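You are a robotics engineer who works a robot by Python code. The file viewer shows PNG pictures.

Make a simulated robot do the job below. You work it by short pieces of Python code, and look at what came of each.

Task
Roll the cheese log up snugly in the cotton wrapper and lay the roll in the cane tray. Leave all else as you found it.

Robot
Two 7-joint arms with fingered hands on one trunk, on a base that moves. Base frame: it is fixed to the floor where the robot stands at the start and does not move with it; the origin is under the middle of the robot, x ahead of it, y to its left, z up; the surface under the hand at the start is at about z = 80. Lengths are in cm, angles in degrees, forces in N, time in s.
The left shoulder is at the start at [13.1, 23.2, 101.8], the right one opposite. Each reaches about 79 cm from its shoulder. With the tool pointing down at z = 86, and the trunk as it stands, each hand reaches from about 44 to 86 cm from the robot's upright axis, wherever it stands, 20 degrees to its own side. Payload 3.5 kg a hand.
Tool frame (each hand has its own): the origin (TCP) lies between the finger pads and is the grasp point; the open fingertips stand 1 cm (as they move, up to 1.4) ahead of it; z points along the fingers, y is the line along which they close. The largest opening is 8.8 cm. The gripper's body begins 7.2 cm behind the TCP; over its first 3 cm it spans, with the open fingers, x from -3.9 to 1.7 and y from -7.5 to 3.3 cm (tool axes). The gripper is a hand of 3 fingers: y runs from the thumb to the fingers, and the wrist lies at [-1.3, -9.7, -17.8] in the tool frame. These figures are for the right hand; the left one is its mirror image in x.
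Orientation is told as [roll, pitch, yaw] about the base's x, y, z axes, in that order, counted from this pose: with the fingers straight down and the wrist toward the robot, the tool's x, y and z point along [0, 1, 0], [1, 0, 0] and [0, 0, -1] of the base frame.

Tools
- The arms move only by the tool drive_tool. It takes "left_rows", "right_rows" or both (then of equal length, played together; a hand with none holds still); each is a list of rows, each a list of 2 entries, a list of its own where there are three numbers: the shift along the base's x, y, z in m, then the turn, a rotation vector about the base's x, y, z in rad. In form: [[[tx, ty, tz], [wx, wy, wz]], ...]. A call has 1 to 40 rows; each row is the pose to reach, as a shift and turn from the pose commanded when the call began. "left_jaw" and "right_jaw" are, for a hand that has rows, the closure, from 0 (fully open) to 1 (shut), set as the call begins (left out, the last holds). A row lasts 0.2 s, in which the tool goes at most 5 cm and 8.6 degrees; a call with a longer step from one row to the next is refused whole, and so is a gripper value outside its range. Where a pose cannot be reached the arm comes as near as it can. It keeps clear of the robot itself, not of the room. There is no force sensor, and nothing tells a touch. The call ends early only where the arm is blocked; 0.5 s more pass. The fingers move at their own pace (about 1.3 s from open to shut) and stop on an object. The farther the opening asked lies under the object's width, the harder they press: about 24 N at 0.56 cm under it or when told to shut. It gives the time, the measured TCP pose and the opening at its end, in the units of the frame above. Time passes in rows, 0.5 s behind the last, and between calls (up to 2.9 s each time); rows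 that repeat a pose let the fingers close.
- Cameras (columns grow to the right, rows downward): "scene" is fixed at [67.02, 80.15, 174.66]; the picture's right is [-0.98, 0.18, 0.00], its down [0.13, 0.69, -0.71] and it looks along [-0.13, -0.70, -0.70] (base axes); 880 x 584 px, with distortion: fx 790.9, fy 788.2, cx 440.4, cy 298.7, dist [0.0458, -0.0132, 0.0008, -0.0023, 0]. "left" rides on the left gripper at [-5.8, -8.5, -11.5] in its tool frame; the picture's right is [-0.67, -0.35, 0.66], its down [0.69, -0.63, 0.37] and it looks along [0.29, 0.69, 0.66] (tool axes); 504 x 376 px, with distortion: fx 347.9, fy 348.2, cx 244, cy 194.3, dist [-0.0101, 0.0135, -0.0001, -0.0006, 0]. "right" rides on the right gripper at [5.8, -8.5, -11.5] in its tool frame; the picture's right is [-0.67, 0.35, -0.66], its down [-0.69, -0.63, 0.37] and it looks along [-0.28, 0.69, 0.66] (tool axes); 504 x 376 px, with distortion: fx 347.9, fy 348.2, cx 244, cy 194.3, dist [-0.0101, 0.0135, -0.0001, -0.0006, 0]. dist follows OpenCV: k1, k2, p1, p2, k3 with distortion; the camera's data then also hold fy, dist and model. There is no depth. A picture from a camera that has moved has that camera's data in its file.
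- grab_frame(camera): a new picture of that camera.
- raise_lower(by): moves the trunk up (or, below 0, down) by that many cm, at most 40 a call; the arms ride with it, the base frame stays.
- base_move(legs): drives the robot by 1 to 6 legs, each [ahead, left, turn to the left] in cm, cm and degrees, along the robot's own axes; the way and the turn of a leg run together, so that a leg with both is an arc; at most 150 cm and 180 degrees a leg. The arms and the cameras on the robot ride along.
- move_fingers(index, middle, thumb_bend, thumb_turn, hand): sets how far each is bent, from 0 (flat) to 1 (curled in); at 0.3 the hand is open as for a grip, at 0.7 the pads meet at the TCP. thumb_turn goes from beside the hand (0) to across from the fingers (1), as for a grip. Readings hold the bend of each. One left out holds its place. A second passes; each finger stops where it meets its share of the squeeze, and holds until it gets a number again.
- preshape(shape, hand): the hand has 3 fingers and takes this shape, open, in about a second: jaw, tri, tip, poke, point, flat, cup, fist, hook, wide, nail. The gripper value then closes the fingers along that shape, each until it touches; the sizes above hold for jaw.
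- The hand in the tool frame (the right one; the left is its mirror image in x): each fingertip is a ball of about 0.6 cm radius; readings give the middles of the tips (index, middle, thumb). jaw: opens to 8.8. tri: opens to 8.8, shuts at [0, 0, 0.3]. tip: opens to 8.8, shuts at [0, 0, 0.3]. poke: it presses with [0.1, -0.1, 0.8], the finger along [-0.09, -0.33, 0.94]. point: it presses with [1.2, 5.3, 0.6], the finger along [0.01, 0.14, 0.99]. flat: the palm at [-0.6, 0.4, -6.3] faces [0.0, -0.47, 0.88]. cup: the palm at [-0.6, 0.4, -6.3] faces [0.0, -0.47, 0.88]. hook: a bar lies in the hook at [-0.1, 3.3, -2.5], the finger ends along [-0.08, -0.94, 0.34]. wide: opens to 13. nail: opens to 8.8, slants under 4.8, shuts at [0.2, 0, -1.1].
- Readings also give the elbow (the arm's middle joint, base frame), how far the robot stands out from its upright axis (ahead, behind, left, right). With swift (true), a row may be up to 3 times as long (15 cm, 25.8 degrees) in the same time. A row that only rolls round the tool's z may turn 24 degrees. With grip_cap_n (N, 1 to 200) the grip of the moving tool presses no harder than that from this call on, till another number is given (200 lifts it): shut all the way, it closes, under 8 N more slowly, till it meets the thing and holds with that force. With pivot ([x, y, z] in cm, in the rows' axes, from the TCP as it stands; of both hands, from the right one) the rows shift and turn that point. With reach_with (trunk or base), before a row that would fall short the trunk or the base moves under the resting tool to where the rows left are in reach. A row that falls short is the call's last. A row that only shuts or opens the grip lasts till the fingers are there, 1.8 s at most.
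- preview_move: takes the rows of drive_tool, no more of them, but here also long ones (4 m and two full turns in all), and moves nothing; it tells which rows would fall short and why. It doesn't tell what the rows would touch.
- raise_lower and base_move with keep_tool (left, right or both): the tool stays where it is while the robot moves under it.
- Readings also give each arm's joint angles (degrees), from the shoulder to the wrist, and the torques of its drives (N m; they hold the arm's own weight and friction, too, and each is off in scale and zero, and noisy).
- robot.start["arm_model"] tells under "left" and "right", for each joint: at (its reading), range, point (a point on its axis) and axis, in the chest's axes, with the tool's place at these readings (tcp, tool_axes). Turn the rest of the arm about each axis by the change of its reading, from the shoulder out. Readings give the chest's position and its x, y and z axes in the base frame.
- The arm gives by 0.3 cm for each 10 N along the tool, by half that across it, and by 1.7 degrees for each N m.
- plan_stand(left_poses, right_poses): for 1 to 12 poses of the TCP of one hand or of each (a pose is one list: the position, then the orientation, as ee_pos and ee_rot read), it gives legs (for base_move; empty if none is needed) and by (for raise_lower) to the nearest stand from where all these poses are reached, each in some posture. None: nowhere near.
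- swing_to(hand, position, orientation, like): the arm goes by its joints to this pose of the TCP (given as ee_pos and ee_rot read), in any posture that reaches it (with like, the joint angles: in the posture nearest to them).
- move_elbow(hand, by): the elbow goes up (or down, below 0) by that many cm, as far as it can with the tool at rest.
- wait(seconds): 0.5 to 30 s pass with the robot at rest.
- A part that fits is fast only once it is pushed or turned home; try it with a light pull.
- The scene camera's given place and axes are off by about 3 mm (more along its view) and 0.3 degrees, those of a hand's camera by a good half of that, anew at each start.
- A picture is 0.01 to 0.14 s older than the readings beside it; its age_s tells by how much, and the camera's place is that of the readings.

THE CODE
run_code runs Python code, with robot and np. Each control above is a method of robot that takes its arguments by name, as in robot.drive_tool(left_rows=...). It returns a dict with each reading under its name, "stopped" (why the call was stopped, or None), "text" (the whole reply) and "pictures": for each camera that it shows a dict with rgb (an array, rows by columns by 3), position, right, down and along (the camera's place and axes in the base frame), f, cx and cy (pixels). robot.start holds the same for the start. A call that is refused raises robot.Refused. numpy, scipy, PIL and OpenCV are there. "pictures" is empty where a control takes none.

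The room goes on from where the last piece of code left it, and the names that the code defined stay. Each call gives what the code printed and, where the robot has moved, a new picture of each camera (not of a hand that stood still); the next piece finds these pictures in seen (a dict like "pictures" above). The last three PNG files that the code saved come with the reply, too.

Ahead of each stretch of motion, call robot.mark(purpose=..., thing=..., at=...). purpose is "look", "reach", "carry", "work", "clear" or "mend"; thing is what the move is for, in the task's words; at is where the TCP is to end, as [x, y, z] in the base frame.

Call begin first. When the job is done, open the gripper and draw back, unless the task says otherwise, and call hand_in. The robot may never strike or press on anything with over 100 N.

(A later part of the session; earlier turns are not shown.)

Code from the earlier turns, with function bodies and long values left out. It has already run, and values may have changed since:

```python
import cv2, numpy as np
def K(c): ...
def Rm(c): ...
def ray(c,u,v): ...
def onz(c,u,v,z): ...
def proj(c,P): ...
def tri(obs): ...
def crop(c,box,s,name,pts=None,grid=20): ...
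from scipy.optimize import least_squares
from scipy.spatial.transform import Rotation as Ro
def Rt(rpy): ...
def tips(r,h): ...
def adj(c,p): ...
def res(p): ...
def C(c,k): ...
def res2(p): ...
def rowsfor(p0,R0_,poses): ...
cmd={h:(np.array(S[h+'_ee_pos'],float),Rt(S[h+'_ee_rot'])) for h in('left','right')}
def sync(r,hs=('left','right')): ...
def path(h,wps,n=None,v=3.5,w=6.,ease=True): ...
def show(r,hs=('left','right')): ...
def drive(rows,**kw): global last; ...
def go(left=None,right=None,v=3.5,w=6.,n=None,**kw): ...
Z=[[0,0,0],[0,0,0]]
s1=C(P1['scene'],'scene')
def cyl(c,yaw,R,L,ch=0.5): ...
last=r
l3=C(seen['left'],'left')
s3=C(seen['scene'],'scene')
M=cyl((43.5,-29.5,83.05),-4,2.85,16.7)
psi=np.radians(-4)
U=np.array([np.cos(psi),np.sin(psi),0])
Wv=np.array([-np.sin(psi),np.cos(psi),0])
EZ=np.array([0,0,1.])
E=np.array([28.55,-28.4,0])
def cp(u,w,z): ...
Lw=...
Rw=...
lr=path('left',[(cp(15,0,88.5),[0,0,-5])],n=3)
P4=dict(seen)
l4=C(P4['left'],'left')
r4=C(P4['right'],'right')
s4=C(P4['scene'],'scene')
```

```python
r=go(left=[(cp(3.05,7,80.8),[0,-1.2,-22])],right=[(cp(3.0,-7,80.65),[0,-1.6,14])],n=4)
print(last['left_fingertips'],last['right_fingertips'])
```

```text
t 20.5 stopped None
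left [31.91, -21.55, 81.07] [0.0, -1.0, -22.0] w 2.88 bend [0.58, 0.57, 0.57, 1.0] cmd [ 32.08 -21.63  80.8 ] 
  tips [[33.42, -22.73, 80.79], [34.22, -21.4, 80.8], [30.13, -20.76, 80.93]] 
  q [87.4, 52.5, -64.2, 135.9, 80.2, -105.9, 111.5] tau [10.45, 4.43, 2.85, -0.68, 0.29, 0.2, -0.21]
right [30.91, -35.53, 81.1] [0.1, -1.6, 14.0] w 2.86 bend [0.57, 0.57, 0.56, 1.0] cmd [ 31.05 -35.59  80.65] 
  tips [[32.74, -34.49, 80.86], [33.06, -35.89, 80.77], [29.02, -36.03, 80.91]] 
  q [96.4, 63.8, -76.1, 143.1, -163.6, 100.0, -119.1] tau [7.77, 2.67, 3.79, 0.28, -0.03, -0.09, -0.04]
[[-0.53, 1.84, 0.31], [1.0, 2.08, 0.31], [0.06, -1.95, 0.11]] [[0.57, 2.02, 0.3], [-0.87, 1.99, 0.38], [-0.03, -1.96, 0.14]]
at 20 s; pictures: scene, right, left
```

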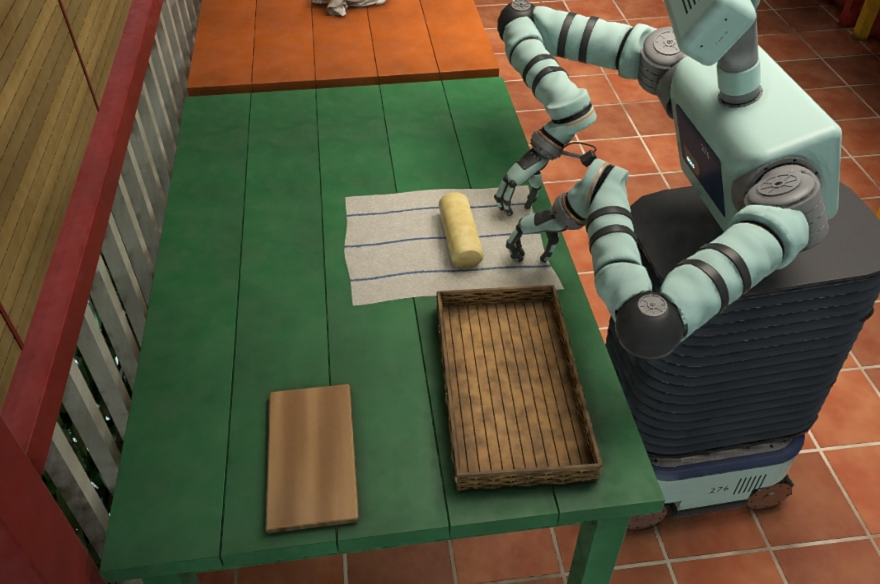

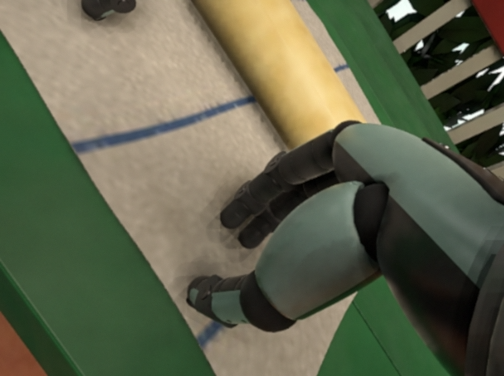

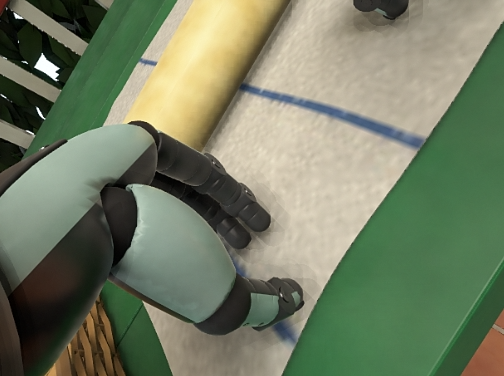

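```python
robot.mark(purpose='work',thing='fold the cotton wrapper over the cheese log',at=list(cp(18,7,87.3)))
lr=path('left',[(cp(4.0,6.7,80.85),[0,0.5,-22])],n=2,ease=False);rr=path('right',[(cp(3.95,-6.7,80.7),[0,0.3,14])],n=2,ease=False)
r=drive({'left':lr+[lr[-1]]*2,'right':rr+[rr[-1]]*2},left_jaw=1.0,right_jaw=1.0,grip_cap_n=14)
print(last['left_fingertips'],last['right_fingertips'])
```

```text
t 21.8 stopped None
left [32.88, -21.94, 80.97] [-0.1, 0.7, -22.0] w 0.59 bend [0.69, 0.69, 0.66, 1.0] cmd [ 33.01 -22.    80.85] 
  tips [[33.35, -22.61, 80.7], [33.82, -21.32, 80.67], [31.75, -21.34, 80.69]] 
  q [88.1, 51.8, -63.7, 132.7, 82.2, -104.5, 108.7] tau [11.18, 4.82, 3.03, -0.63, 0.03, 0.05, -0.16]
right [31.82, -35.36, 81.05] [-0.2, -0.1, 14.1] w 0.0 bend [0.67, 0.7, 0.7, 1.0] cmd [ 32.02 -35.36  80.7 ] 
  tips [[32.12, -34.7, 80.58], [32.37, -36.19, 80.64], [31.1, -35.52, 80.75]] 
  q [96.8, 63.2, -75.4, 140.2, -160.3, 98.6, -121.0] tau [7.91, 2.64, 3.54, 0.42, 0.36, 0.21, -0.06]
[[-0.45, 0.69, 0.26], [0.93, 0.64, 0.29], [0.13, -1.27, 0.3]] [[0.57, 0.45, 0.47], [-0.94, 0.33, 0.41], [0.02, -0.74, 0.3]]
at 22 s; pictures: scene, right, left
```

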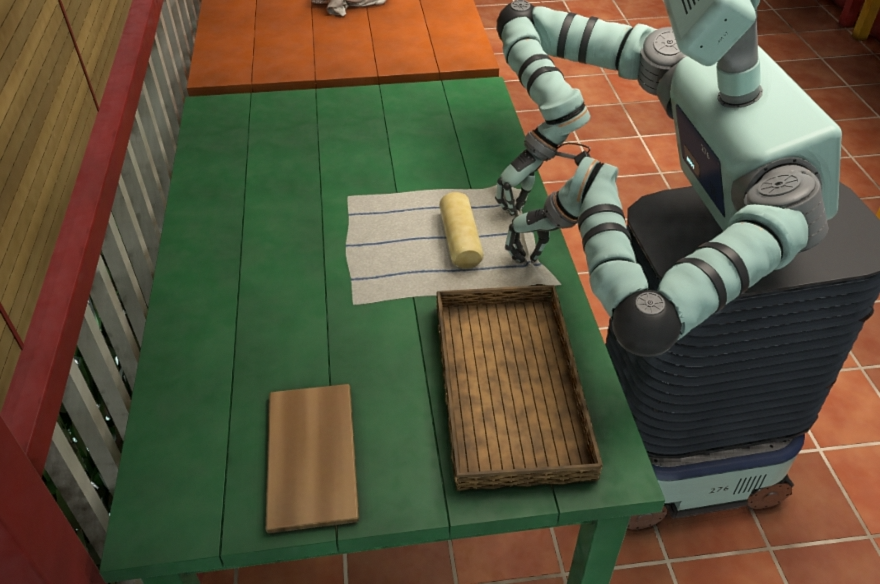

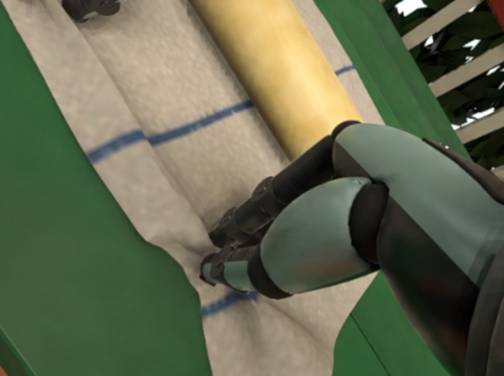

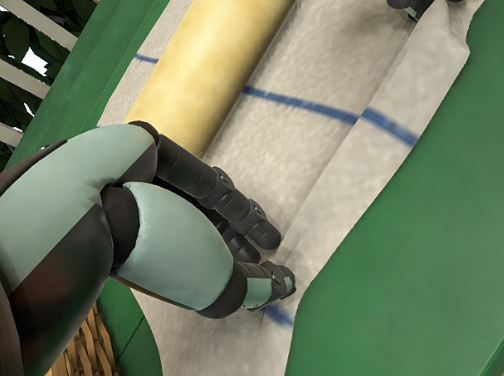

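```python
P5=dict(seen);l5=C(P5['left'],'left');r5=C(P5['right'],'right');s5=C(P5['scene'],'scene')
crop(l5,(180,180,360,376),5,'a.png')
crop(r5,(120,170,330,376),5,'b.png')
crop(s5,(410,170,580,300),7,'c.png')
def fitcyl(obs,x0,R=2.85,y=-29.5):
    def res(p):
        a=np.array([p[0],y,p[1]]);d=np.array([-np.sin(np.radians(p[2])),np.cos(np.radians(p[2])),0]);r=[]
        for c,u,v in obs:
            o,e=ray(c,u,v);n=np.cross(d,e);n/=np.linalg.norm(n);r.append(abs((o-a)@n)-R)
        return r
    g=least_squares(res,x0);return g.x,np.array(g.fun)
print(fitcyl([(l5,190,10),(l5,138,108),(l5,290,4),(l5,245,88),(l5,204,156),(r5,192,4),(r5,252,100),(r5,290,158),(r5,292,4),(r5,335,75),(r5,358,116)],[43.5,83,-3]))
```

```text
(array([45.63, 81.12, -1.58]), array([-0.08, -0.3 ,  0.  ,  0.22,  0.12, -0.18, -0.1 , -0.16,  0.14,
        0.12,  0.01]))
at 22 s; pictures: a.png, b.png, c.png
```

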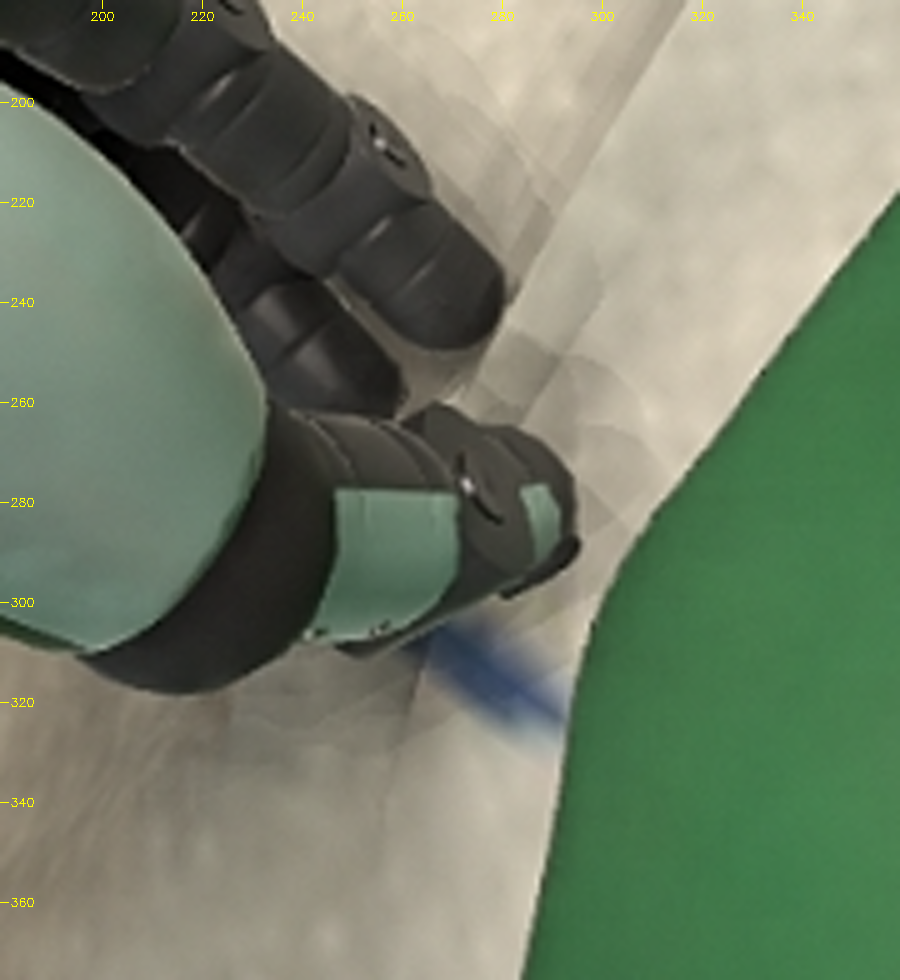

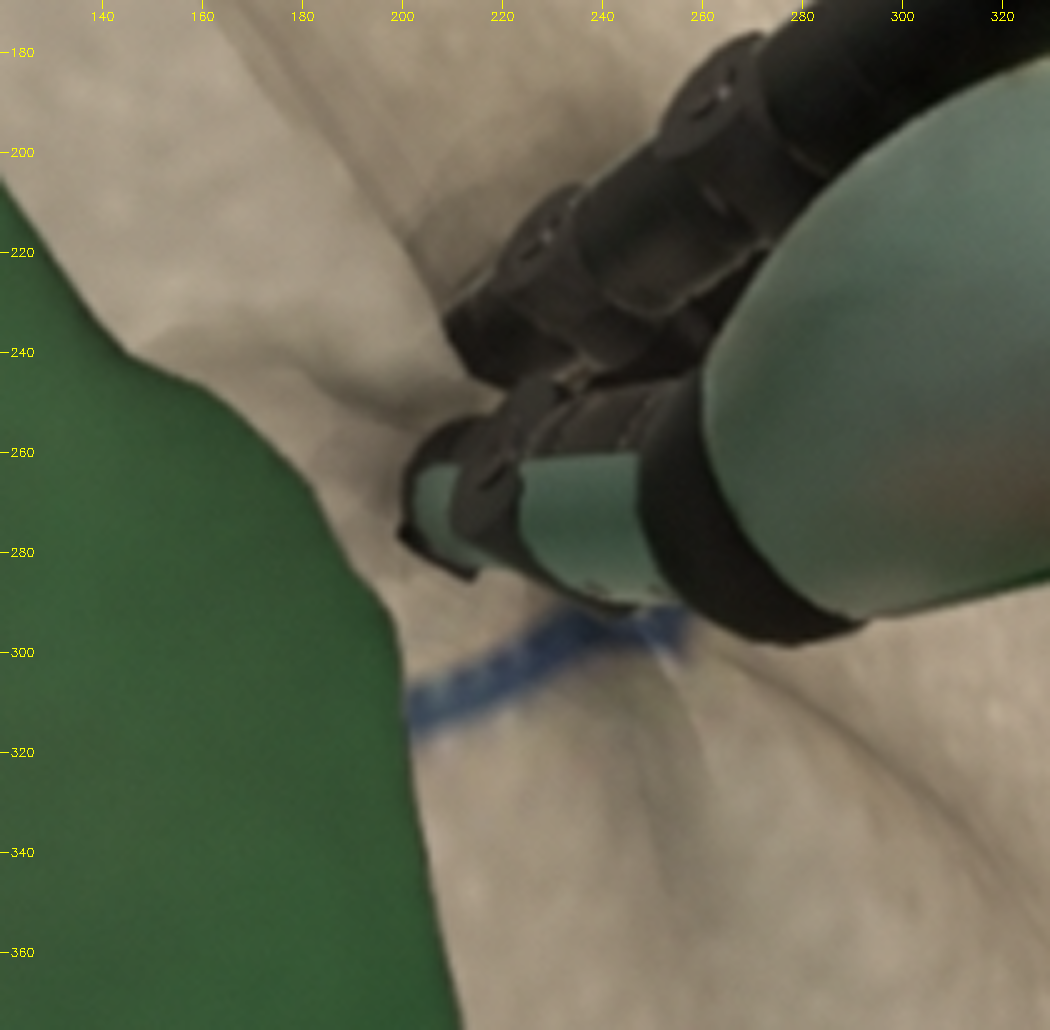

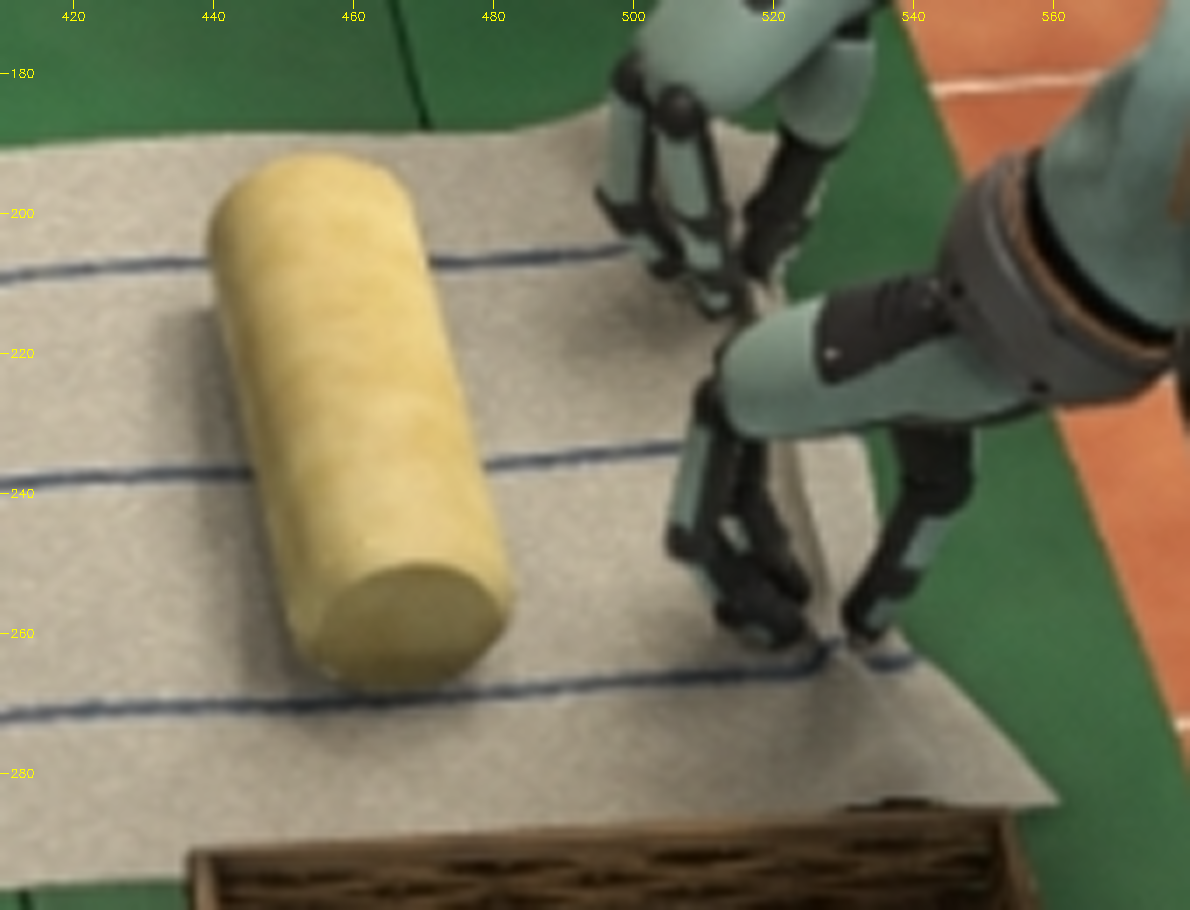

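```python
def both(seq,extraL=None):
    L=[(cp(u,w,z),[0,p,-22]) for u,w,z,p in seq];R=[(cp(u,-w,z-0.15),[0,p,14]) for u,w,z,p in seq];return L,R
L,R=both([(4.0,6.7,81.15,0.5),(4.1,6.7,81.4,0.5),(4.3,6.7,82,0.5),(4.9,6.75,83.5,0),(5.9,6.8,85.2,0),(7,6.85,86.5,0)])
L=[L[0],L[0]]+L[1:];R=[R[0],R[0]]+R[1:]
r=drive({'left':rowsfor(*cmd['left'],[(p,Rt(o)) for p,o in L]),'right':rowsfor(*cmd['right'],[(p,Rt(o)) for p,o in R])})
```

```text
t 24.5 stopped None
left [35.93, -21.96, 86.48] [-0.1, 0.3, -22.0] w 0.0 bend [0.68, 0.71, 0.7, 1.0] cmd [ 36.01 -22.05  86.5 ] 
  tips [[36.13, -22.5, 86.05], [36.36, -21.22, 86.21], [35.29, -21.72, 86.15]] 
  q [95.0, 53.5, -59.3, 126.9, 91.4, -103.7, 103.2] tau [15.22, 5.48, 5.82, -0.86, -0.53, -0.46, -0.18]
right [34.87, -35.69, 86.59] [0.0, 0.2, 14.2] w 0.0 bend [0.7, 0.71, 0.7, 1.0] cmd [ 35.06 -35.72  86.35] 
  tips [[34.79, -34.94, 86.25], [35.28, -36.34, 86.18], [34.25, -35.85, 86.19]] 
  q [102.5, 66.3, -69.3, 134.3, -147.5, 96.9, -128.7] tau [9.27, 3.99, 5.5, -0.62, -0.4, 0.21, -0.05]
at 25 s; pictures: scene, right, left
```

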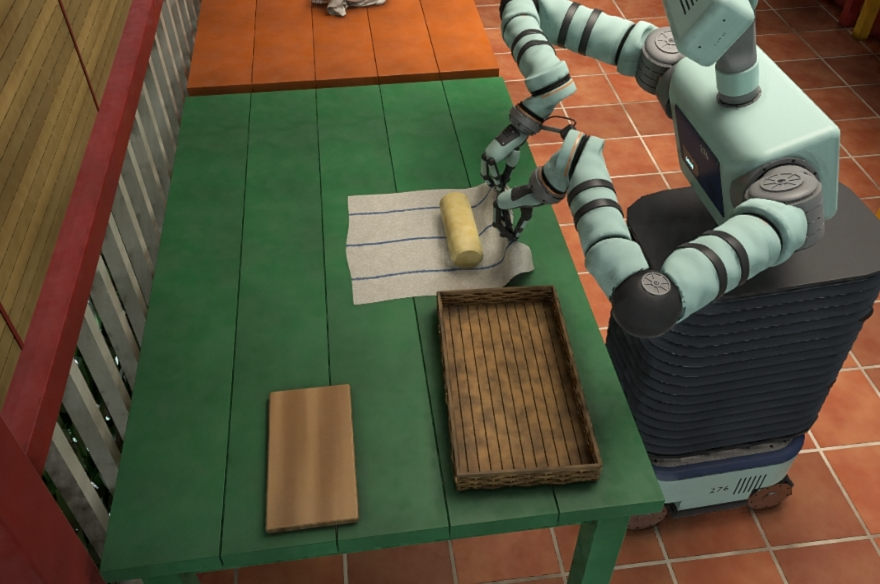

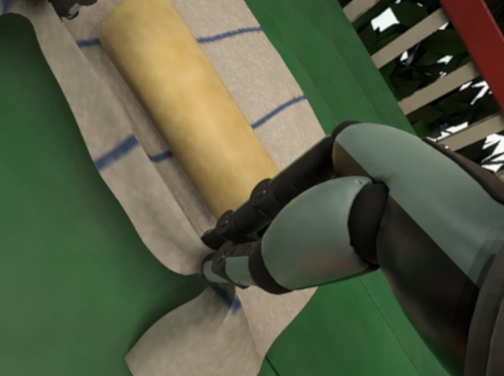

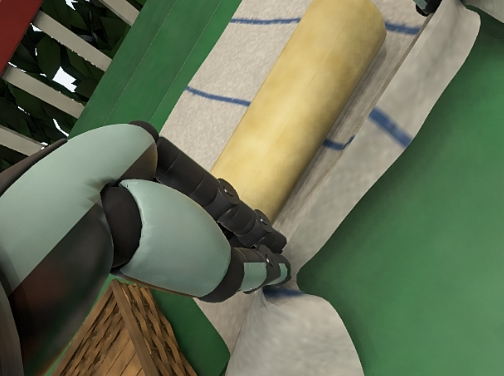

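```python
L,R=both([(9.3,6.9,88.3,0),(12,6.9,89.2,0),(14.6,6.9,88.9,0),(16.8,6.9,88.0,0),(18.3,6.9,87.5,0)])
r=go(left=L,right=R,v=1.7)
P6=dict(seen)
```

```text
t 27.5 stopped None
left [47.19, -22.75, 87.52] [-0.1, 0.2, -22.1] w 0.0 bend [0.68, 0.71, 0.7, 1.0] cmd [ 47.29 -22.79  87.5 ] 
  tips [[47.39, -23.3, 87.09], [47.62, -22.01, 87.25], [46.55, -22.51, 87.19]] 
  q [94.5, 45.9, -54.9, 100.6, 88.0, -96.2, 79.5] tau [16.73, 6.05, 6.96, -0.9, -0.72, -0.14, -0.25]
right [46.23, -36.45, 87.54] [0.1, 0.2, 14.2] w 0.0 bend [0.7, 0.71, 0.7, 1.0] cmd [ 46.32 -36.56  87.35] 
  tips [[46.15, -35.7, 87.2], [46.64, -37.1, 87.13], [45.61, -36.61, 87.14]] 
  q [102.4, 61.7, -69.2, 109.6, -140.0, 85.8, -143.3] tau [11.04, 5.27, 6.14, -0.78, -0.62, -0.02, -0.01]
at 27 s; pictures: scene, right, left
```

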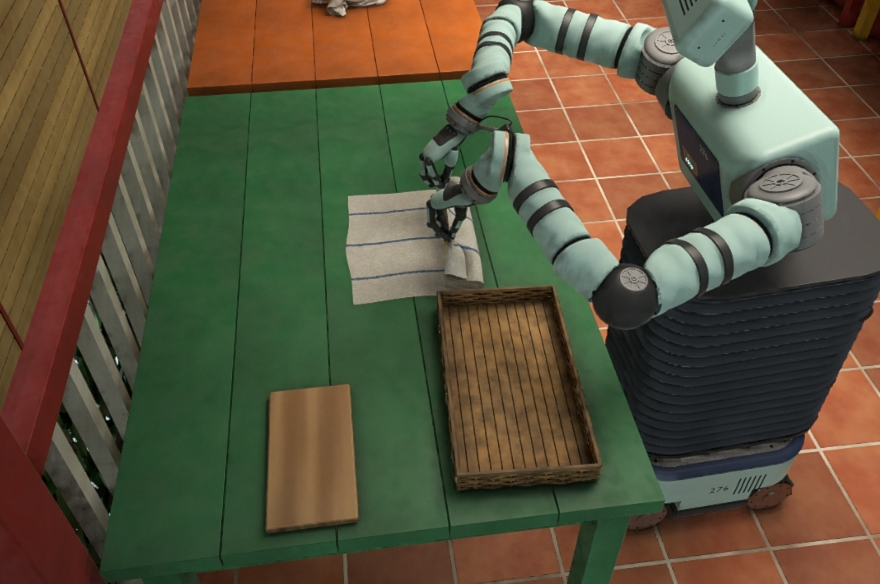

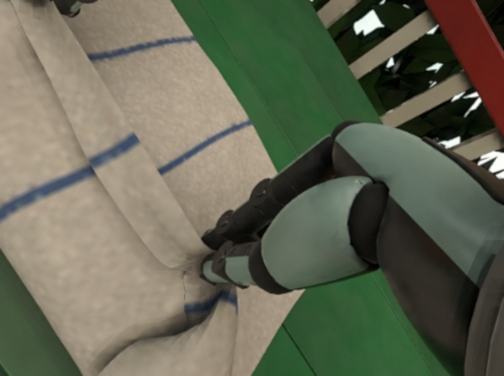

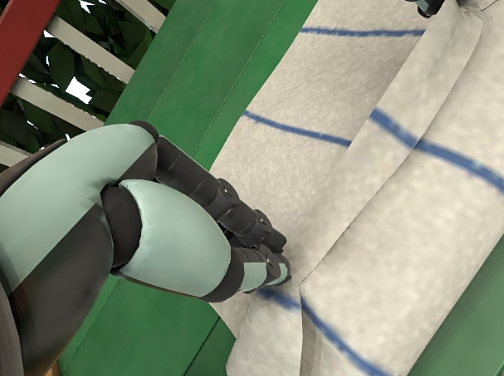

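```python
P6=dict(seen);s6=C(P6['scene'],'scene')
crop(s6,(380,150,560,310),7,'c.png')
```

```text
at 27 s; pictures: c.png
```

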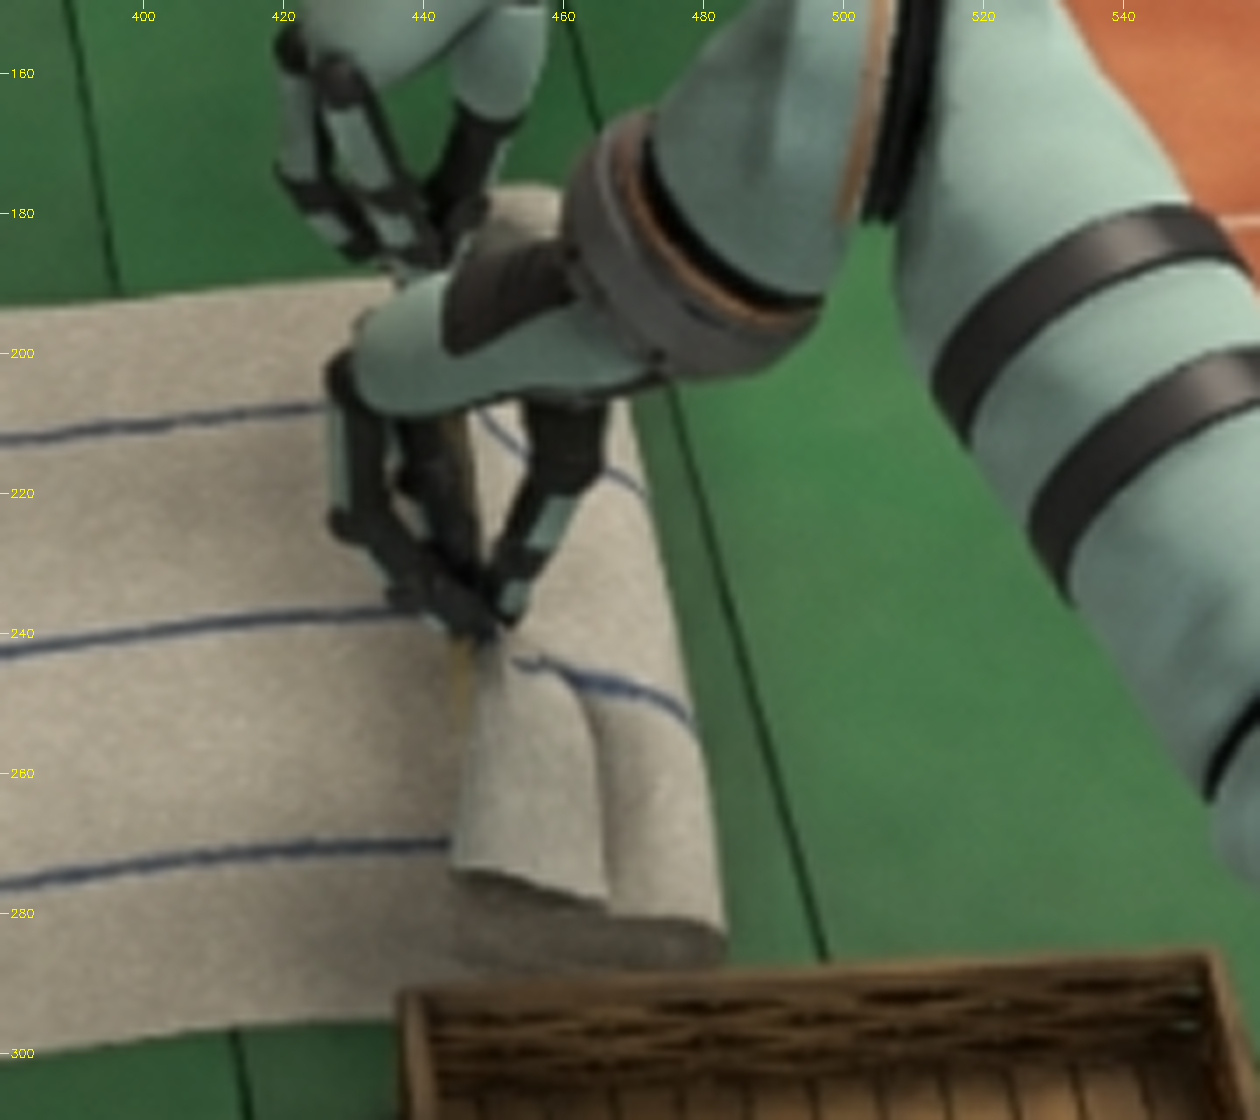

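```python
def pitched(yaw,p): return Ro.from_rotvec(np.radians(p)*Wv).as_matrix()@Rt([0,0,yaw])
Lw=[(cp(19.5,6.9,86.9),pitched(-22,15)),(cp(20.2,6.9,85.9),pitched(-22,28))]
Rw=[(cp(19.6,-6.9,86.75),pitched(14,15)),(cp(20.3,-6.9,85.75),pitched(14,28))]
Lw2=[(cp(21.2,7.2,87.5),pitched(-22,26)),(cp(21,9,92),pitched(-20,14))]
Rw2=[(cp(21.3,-7.2,87.35),pitched(14,26)),(cp(21,-8,92),pitched(12,14))]
pv=robot.preview_move(left_rows=rowsfor(*cmd['left'],Lw+Lw2),right_rows=rowsfor(*cmd['right'],Rw+Rw2))['text'];print(pv)
if pv.startswith('every'):
    r=go(left=Lw,right=Rw,v=2,w=6.5)
    P7=dict(r['pictures'])
    crop(P7['scene'],(380,150,560,310),6,'a.png')
    robot.mark(purpose='clear',thing='edge of the cotton wrapper',at=list(cp(21,9,92)))
    lr=path('left',Lw2,n=6);rr=path('right',Rw2,n=6)
    r=drive({'left':[Z,Z]+lr,'right':[Z,Z]+rr},left_jaw=0.75,right_jaw=0.75)
    crop(r['pictures']['scene'],(380,150,560,310),7,'b.png')
```

```text
every row is in reach
left fingertips at the last pose, as now bent (base frame): [[50.2, -21.4, 91.6], [50.4, -20.0, 91.6], [49.4, -20.5, 91.9]]
right fingertips at the last pose, as now bent (base frame): [[48.7, -37.1, 91.9], [49.1, -38.5, 91.7], [48.1, -37.9, 92.0]]
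t 29.3 stopped None
left [49.18, -22.97, 85.77] [-9.2, 26.7, -24.2] w 0.0 bend [0.68, 0.71, 0.7, 1.0] cmd [ 49.18 -22.93  85.9 ] 
  tips [[49.15, -23.5, 85.28], [49.44, -22.21, 85.36], [48.46, -22.73, 85.79]] 
  q [102.0, 34.0, -57.2, 64.5, 117.5, -108.6, 66.3] tau [19.77, 5.78, 6.13, -0.2, -0.21, -0.08, -0.21]
right [48.25, -36.51, 85.93] [9.2, 26.4, 16.2] w 0.0 bend [0.7, 0.71, 0.7, 1.0] cmd [ 48.32 -36.7   85.75] 
  tips [[48.03, -35.75, 85.69], [48.42, -37.14, 85.36], [47.51, -36.66, 85.86]] 
  q [105.8, 50.7, -71.8, 77.3, -114.4, 96.3, -170.4] tau [13.51, 5.49, 6.18, -0.67, -0.37, -0.19, -0.05]
Traceback (most recent call last):
  File "code23", line 11, in <module>
    crop(P7['scene'],(380,150,560,310),6,'a.png')
         ~~^^^^^^^^^
KeyError: 'scene'
at 29 s; pictures: scene, right, left
```

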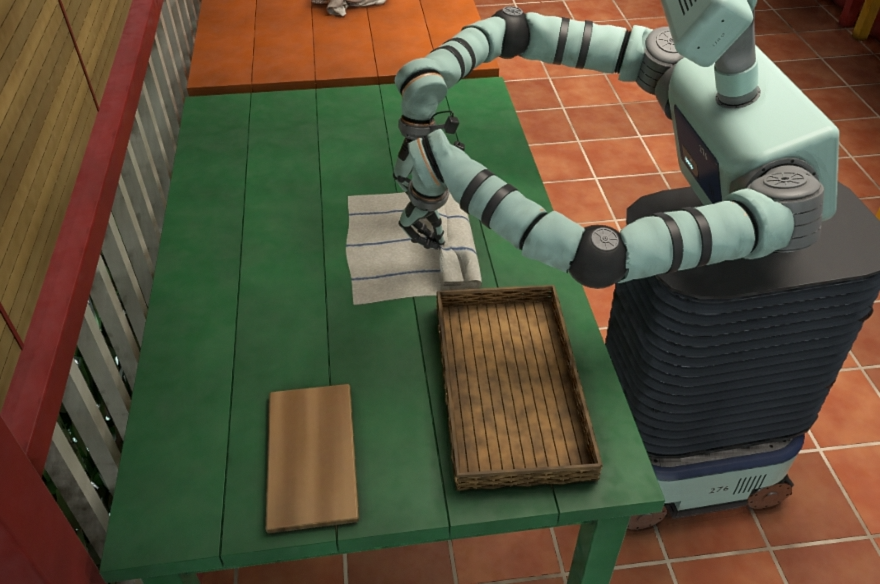

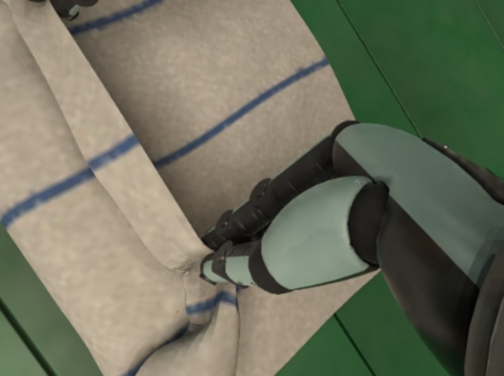

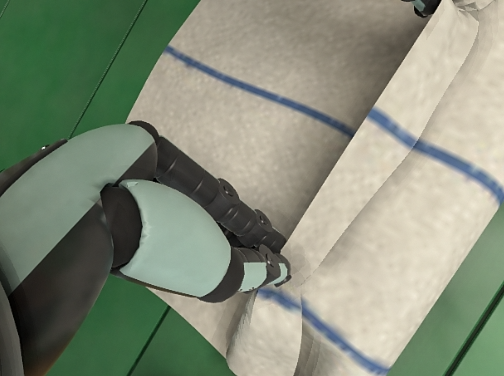

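```python
P7=dict(seen);crop(P7['scene'],(380,150,560,310),6,'a.png')
robot.mark(purpose='clear',thing='edge of the cotton wrapper',at=list(cp(21,9,92)))
lr=path('left',Lw2,n=6);rr=path('right',Rw2,n=6)
r=drive({'left':[Z,Z]+lr,'right':[Z,Z]+rr},left_jaw=0.75,right_jaw=0.75)
g=robot.grab_frame(camera='scene');print(g.keys())
crop(g['pictures']['scene'],(380,150,560,310),7,'b.png')
```

```text
t 32.0 stopped None
left [50.12, -20.7, 92.03] [-4.2, 13.5, -20.4] w 2.34 bend [0.6, 0.6, 0.59, 1.0] cmd [ 50.13 -20.89  92.  ] 
  tips [[51.47, -21.71, 91.41], [51.91, -20.44, 91.23], [48.39, -20.11, 92.24]] 
  q [104.2, 42.8, -54.9, 78.4, 109.8, -105.1, 70.9] tau [18.8, 4.48, 6.29, -0.33, -0.05, 0.34, -0.16]
right [48.92, -37.75, 92.28] [3.8, 13.4, 12.6] w 2.41 bend [0.61, 0.6, 0.59, 1.0] cmd [ 48.94 -37.85  92.  ] 
  tips [[50.32, -36.89, 91.62], [50.63, -38.28, 91.61], [47.25, -38.13, 92.48]] 
  q [111.0, 57.8, -70.6, 88.4, -121.3, 93.8, -162.2] tau [13.45, 2.94, 5.97, -1.06, -0.08, -0.16, 0.0]
dict_keys(['stopped', 'text', 'taken', 'pictures'])
at 32 s; pictures: scene, right, left, a.png, b.png
```

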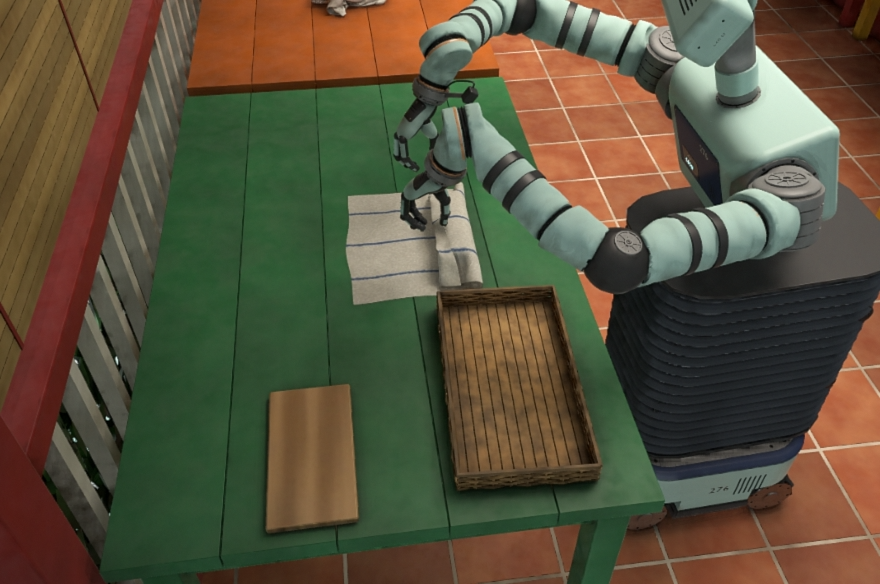

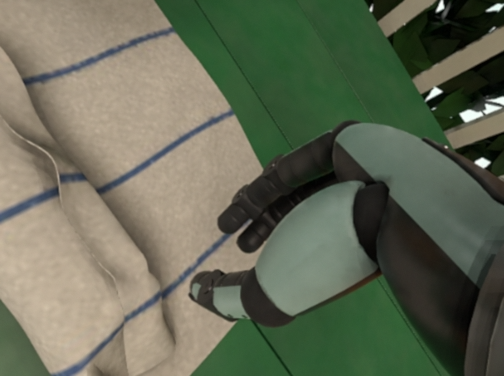

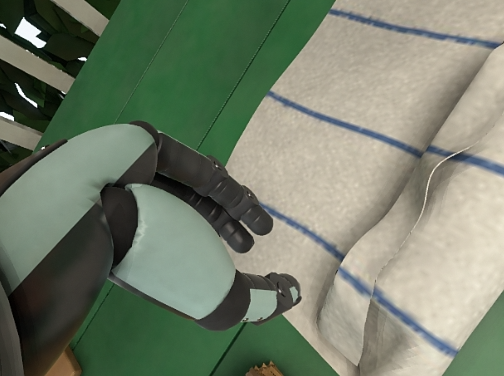

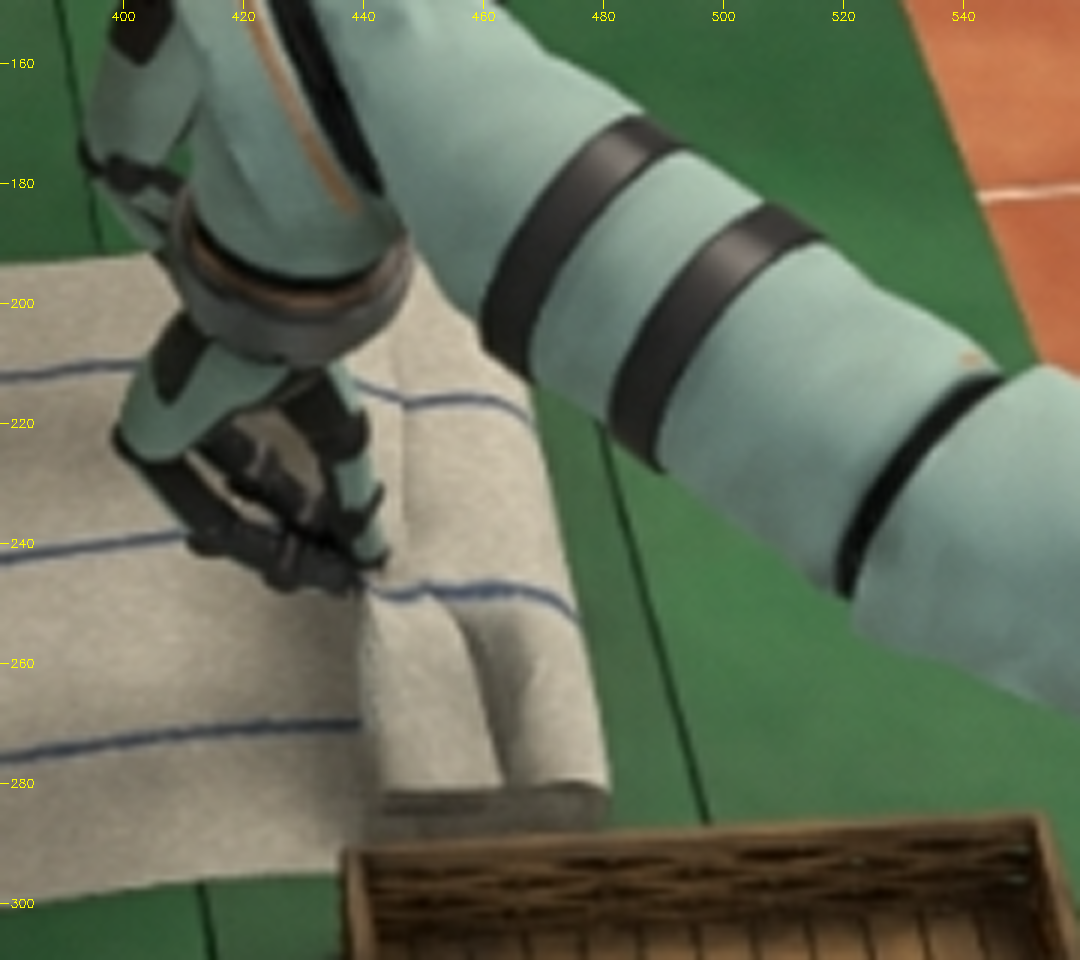

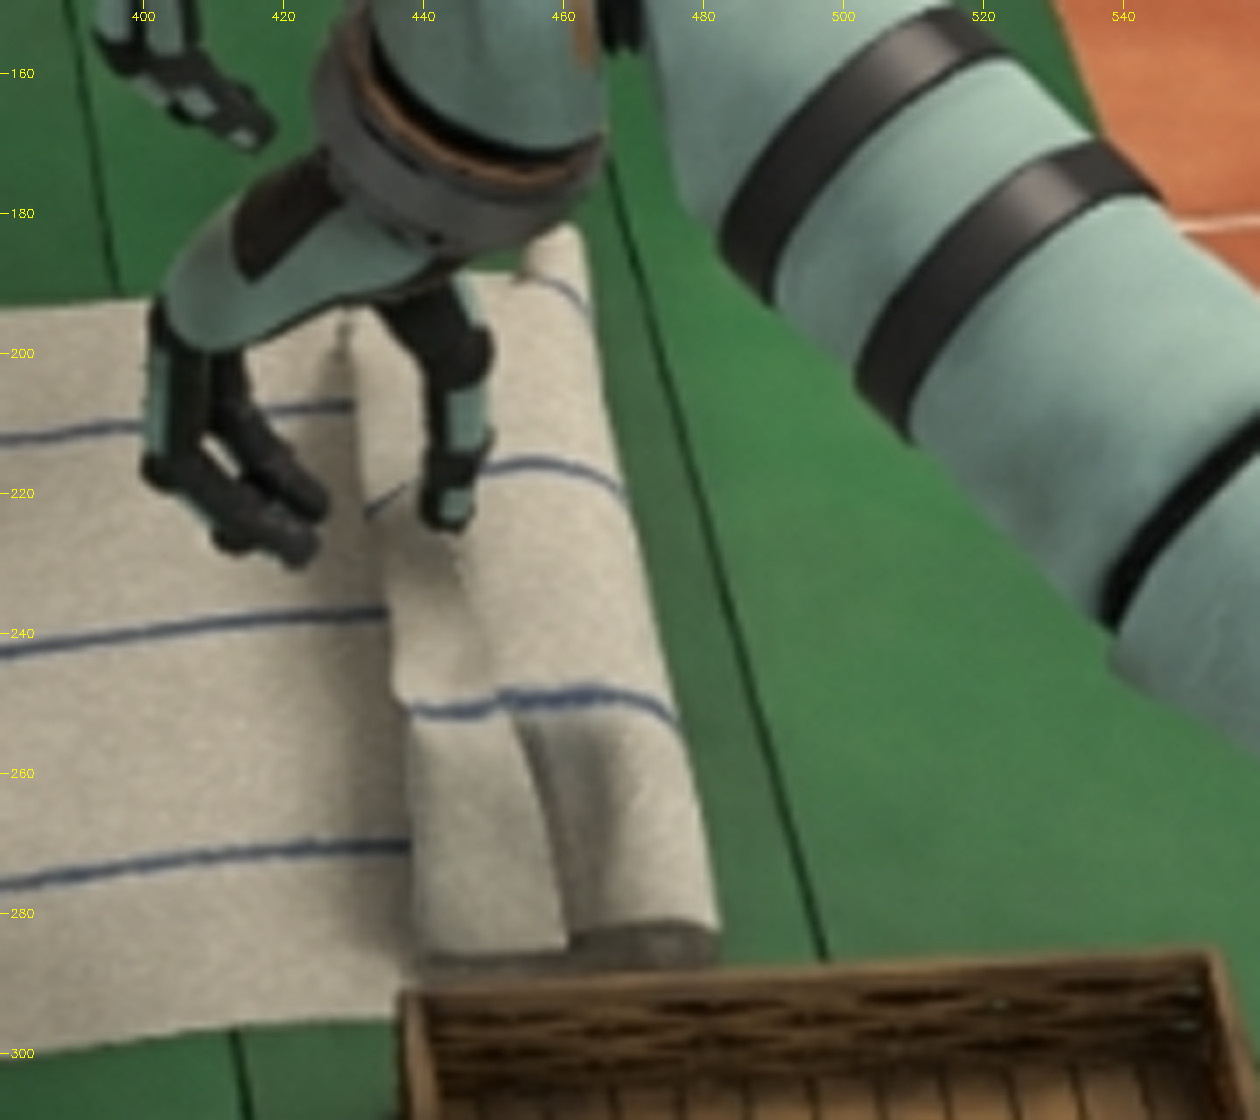

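```python
P8=dict(seen);l8=C(P8['left'],'left');r8=C(P8['right'],'right');s8=C(P8['scene'],'scene')
crop(l8,(280,60,504,376),4,'a.png')
crop(r8,(0,40,240,376),4,'b.png')
def uwz(P): P=np.array(P)-E;return np.array([P@U,P@Wv,P[2]])
for n,o in dict(hem_edge=[(l8,453,155),(r8,58,179)],ridge=[(l8,428,149),(r8,84,176)]).items():
    P,e=tri(o);print(n,uwz(P),e)
for n,o in dict(ridge_s=[(l8,428,149),(r8,84,176),(s8,432.5,223)],lstripe_ridge=[(l8,339,268),(s8,438.5,251)],lstripe_edge=[(l8,373,291),(s8,452,249.5)]).items():
    P,e=tri(o);print(n,uwz(P),e)
```

```text
hem_edge [18.19 -0.1  85.92] [0.01, 0.01]
ridge [19.75 -0.29 84.54] [0.02, 0.02]
ridge_s [19.93 -0.3  84.01] [0.16, 0.12, 0.1]
lstripe_ridge [19.91  8.26 84.62] [0.07, 0.07]
lstripe_edge [17.6   8.15 84.66] [0.13, 0.13]
at 32 s; pictures: a.png, b.png
```

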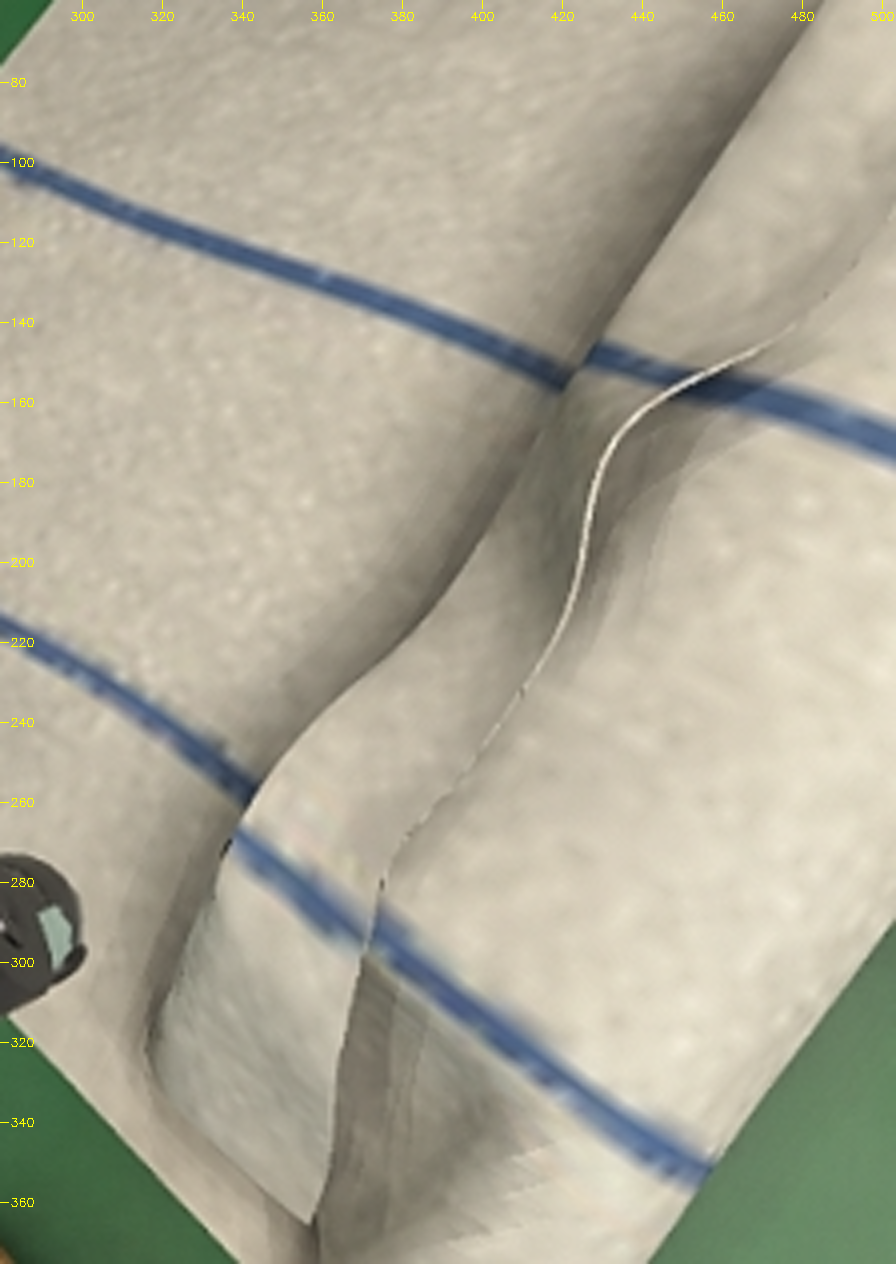

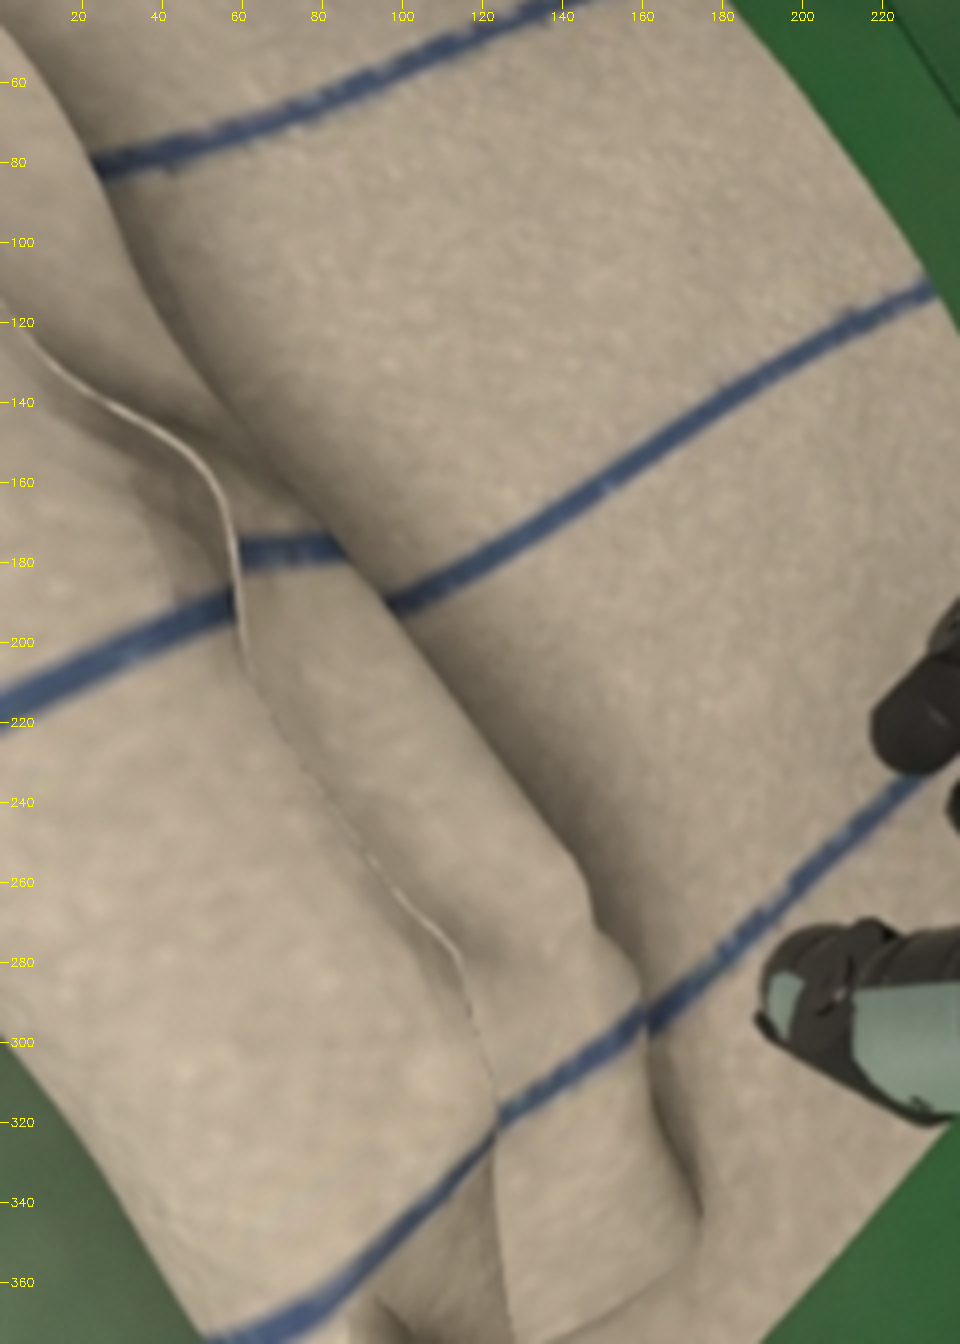

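```python
robot.mark(purpose='reach',thing='top of the wrapped cheese log, with the flat hand',at=list(cp(9,0,82.5)))
r=robot.preshape(shape='flat',hand='right');last=r;show(r,('right',));print(r['right_fingertips'])
T=np.array(r['right_fingertips']);Rf=Rt([0,-28,0]);print('tips, palm-down frame',T@Rf.T,'palm',Rf@np.array([-.6,.4,-6.3]))
# log axis from the silhouettes of the wrapped log
def sil_u(c,u,v,zc=82.95,R=3.0,side=-1):
    o,e=ray(c,u,v);n=np.cross(Wv,e);n/=np.linalg.norm(n)
    if n@U<0:n=-n
    a=E+zc*EZ; uu=((o-a)@n-side*R)/(U@n)
    t=((cp(uu,0,zc)-o)@U*(e@U)+(zc-o[2])*e[2])/((e@U)**2+e[2]**2)
    return round(uu,2),round(uwz(o+t*e)[1],1)
for uv in[(465.5,205),(469,220),(473,238),(476.5,252)]: print('scene',sil_u(s8,*uv))
for uv in[(456,352),(480,322),(503,291)]: print('left',sil_u(l8,*uv))
for uv in[(1,300),(25,332),(50,372)]: print('right',sil_u(r8,*uv))
```

```text
t 32.9 stopped None
right [48.96, -37.74, 92.33] [3.8, 13.5, 12.7] w 8.06 bend [0.05, 0.06, 0.71, 0.2] cmd [ 48.94 -37.85  92.  ] 
  tips [[56.47, -35.17, 92.27], [57.2, -36.87, 91.3], [53.21, -32.94, 95.23]] 
  q [111.1, 57.7, -70.6, 88.3, -121.2, 93.9, -162.3] tau [12.67, 3.96, 6.22, -0.6, -0.21, -0.3, 0.05]
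[[0.97, 7.69, -1.72], [-0.9, 8.24, -0.98], [4.01, 4.38, -3.78]]
tips, palm-down frame [[ 5.98  0.97  5.13]
 [ 6.82 -0.9   4.73]
 [ 2.09  4.01  5.39]] palm [-2.6  -0.6   5.75]
scene (np.float64(16.22), np.float64(-5.4))
scene (np.float64(16.18), np.float64(-0.9))
scene (np.float64(16.16), np.float64(4.2))
scene (np.float64(16.08), np.float64(8.0))
left (np.float64(16.08), np.float64(8.2))
left (np.float64(16.04), np.float64(6.3))
left (np.float64(16.05), np.float64(4.3))
right (np.float64(16.09), np.float64(-3.8))
right (np.float64(16.09), np.float64(-5.9))
right (np.float64(15.93), np.float64(-8.4))
at 33 s; pictures: scene, right
```

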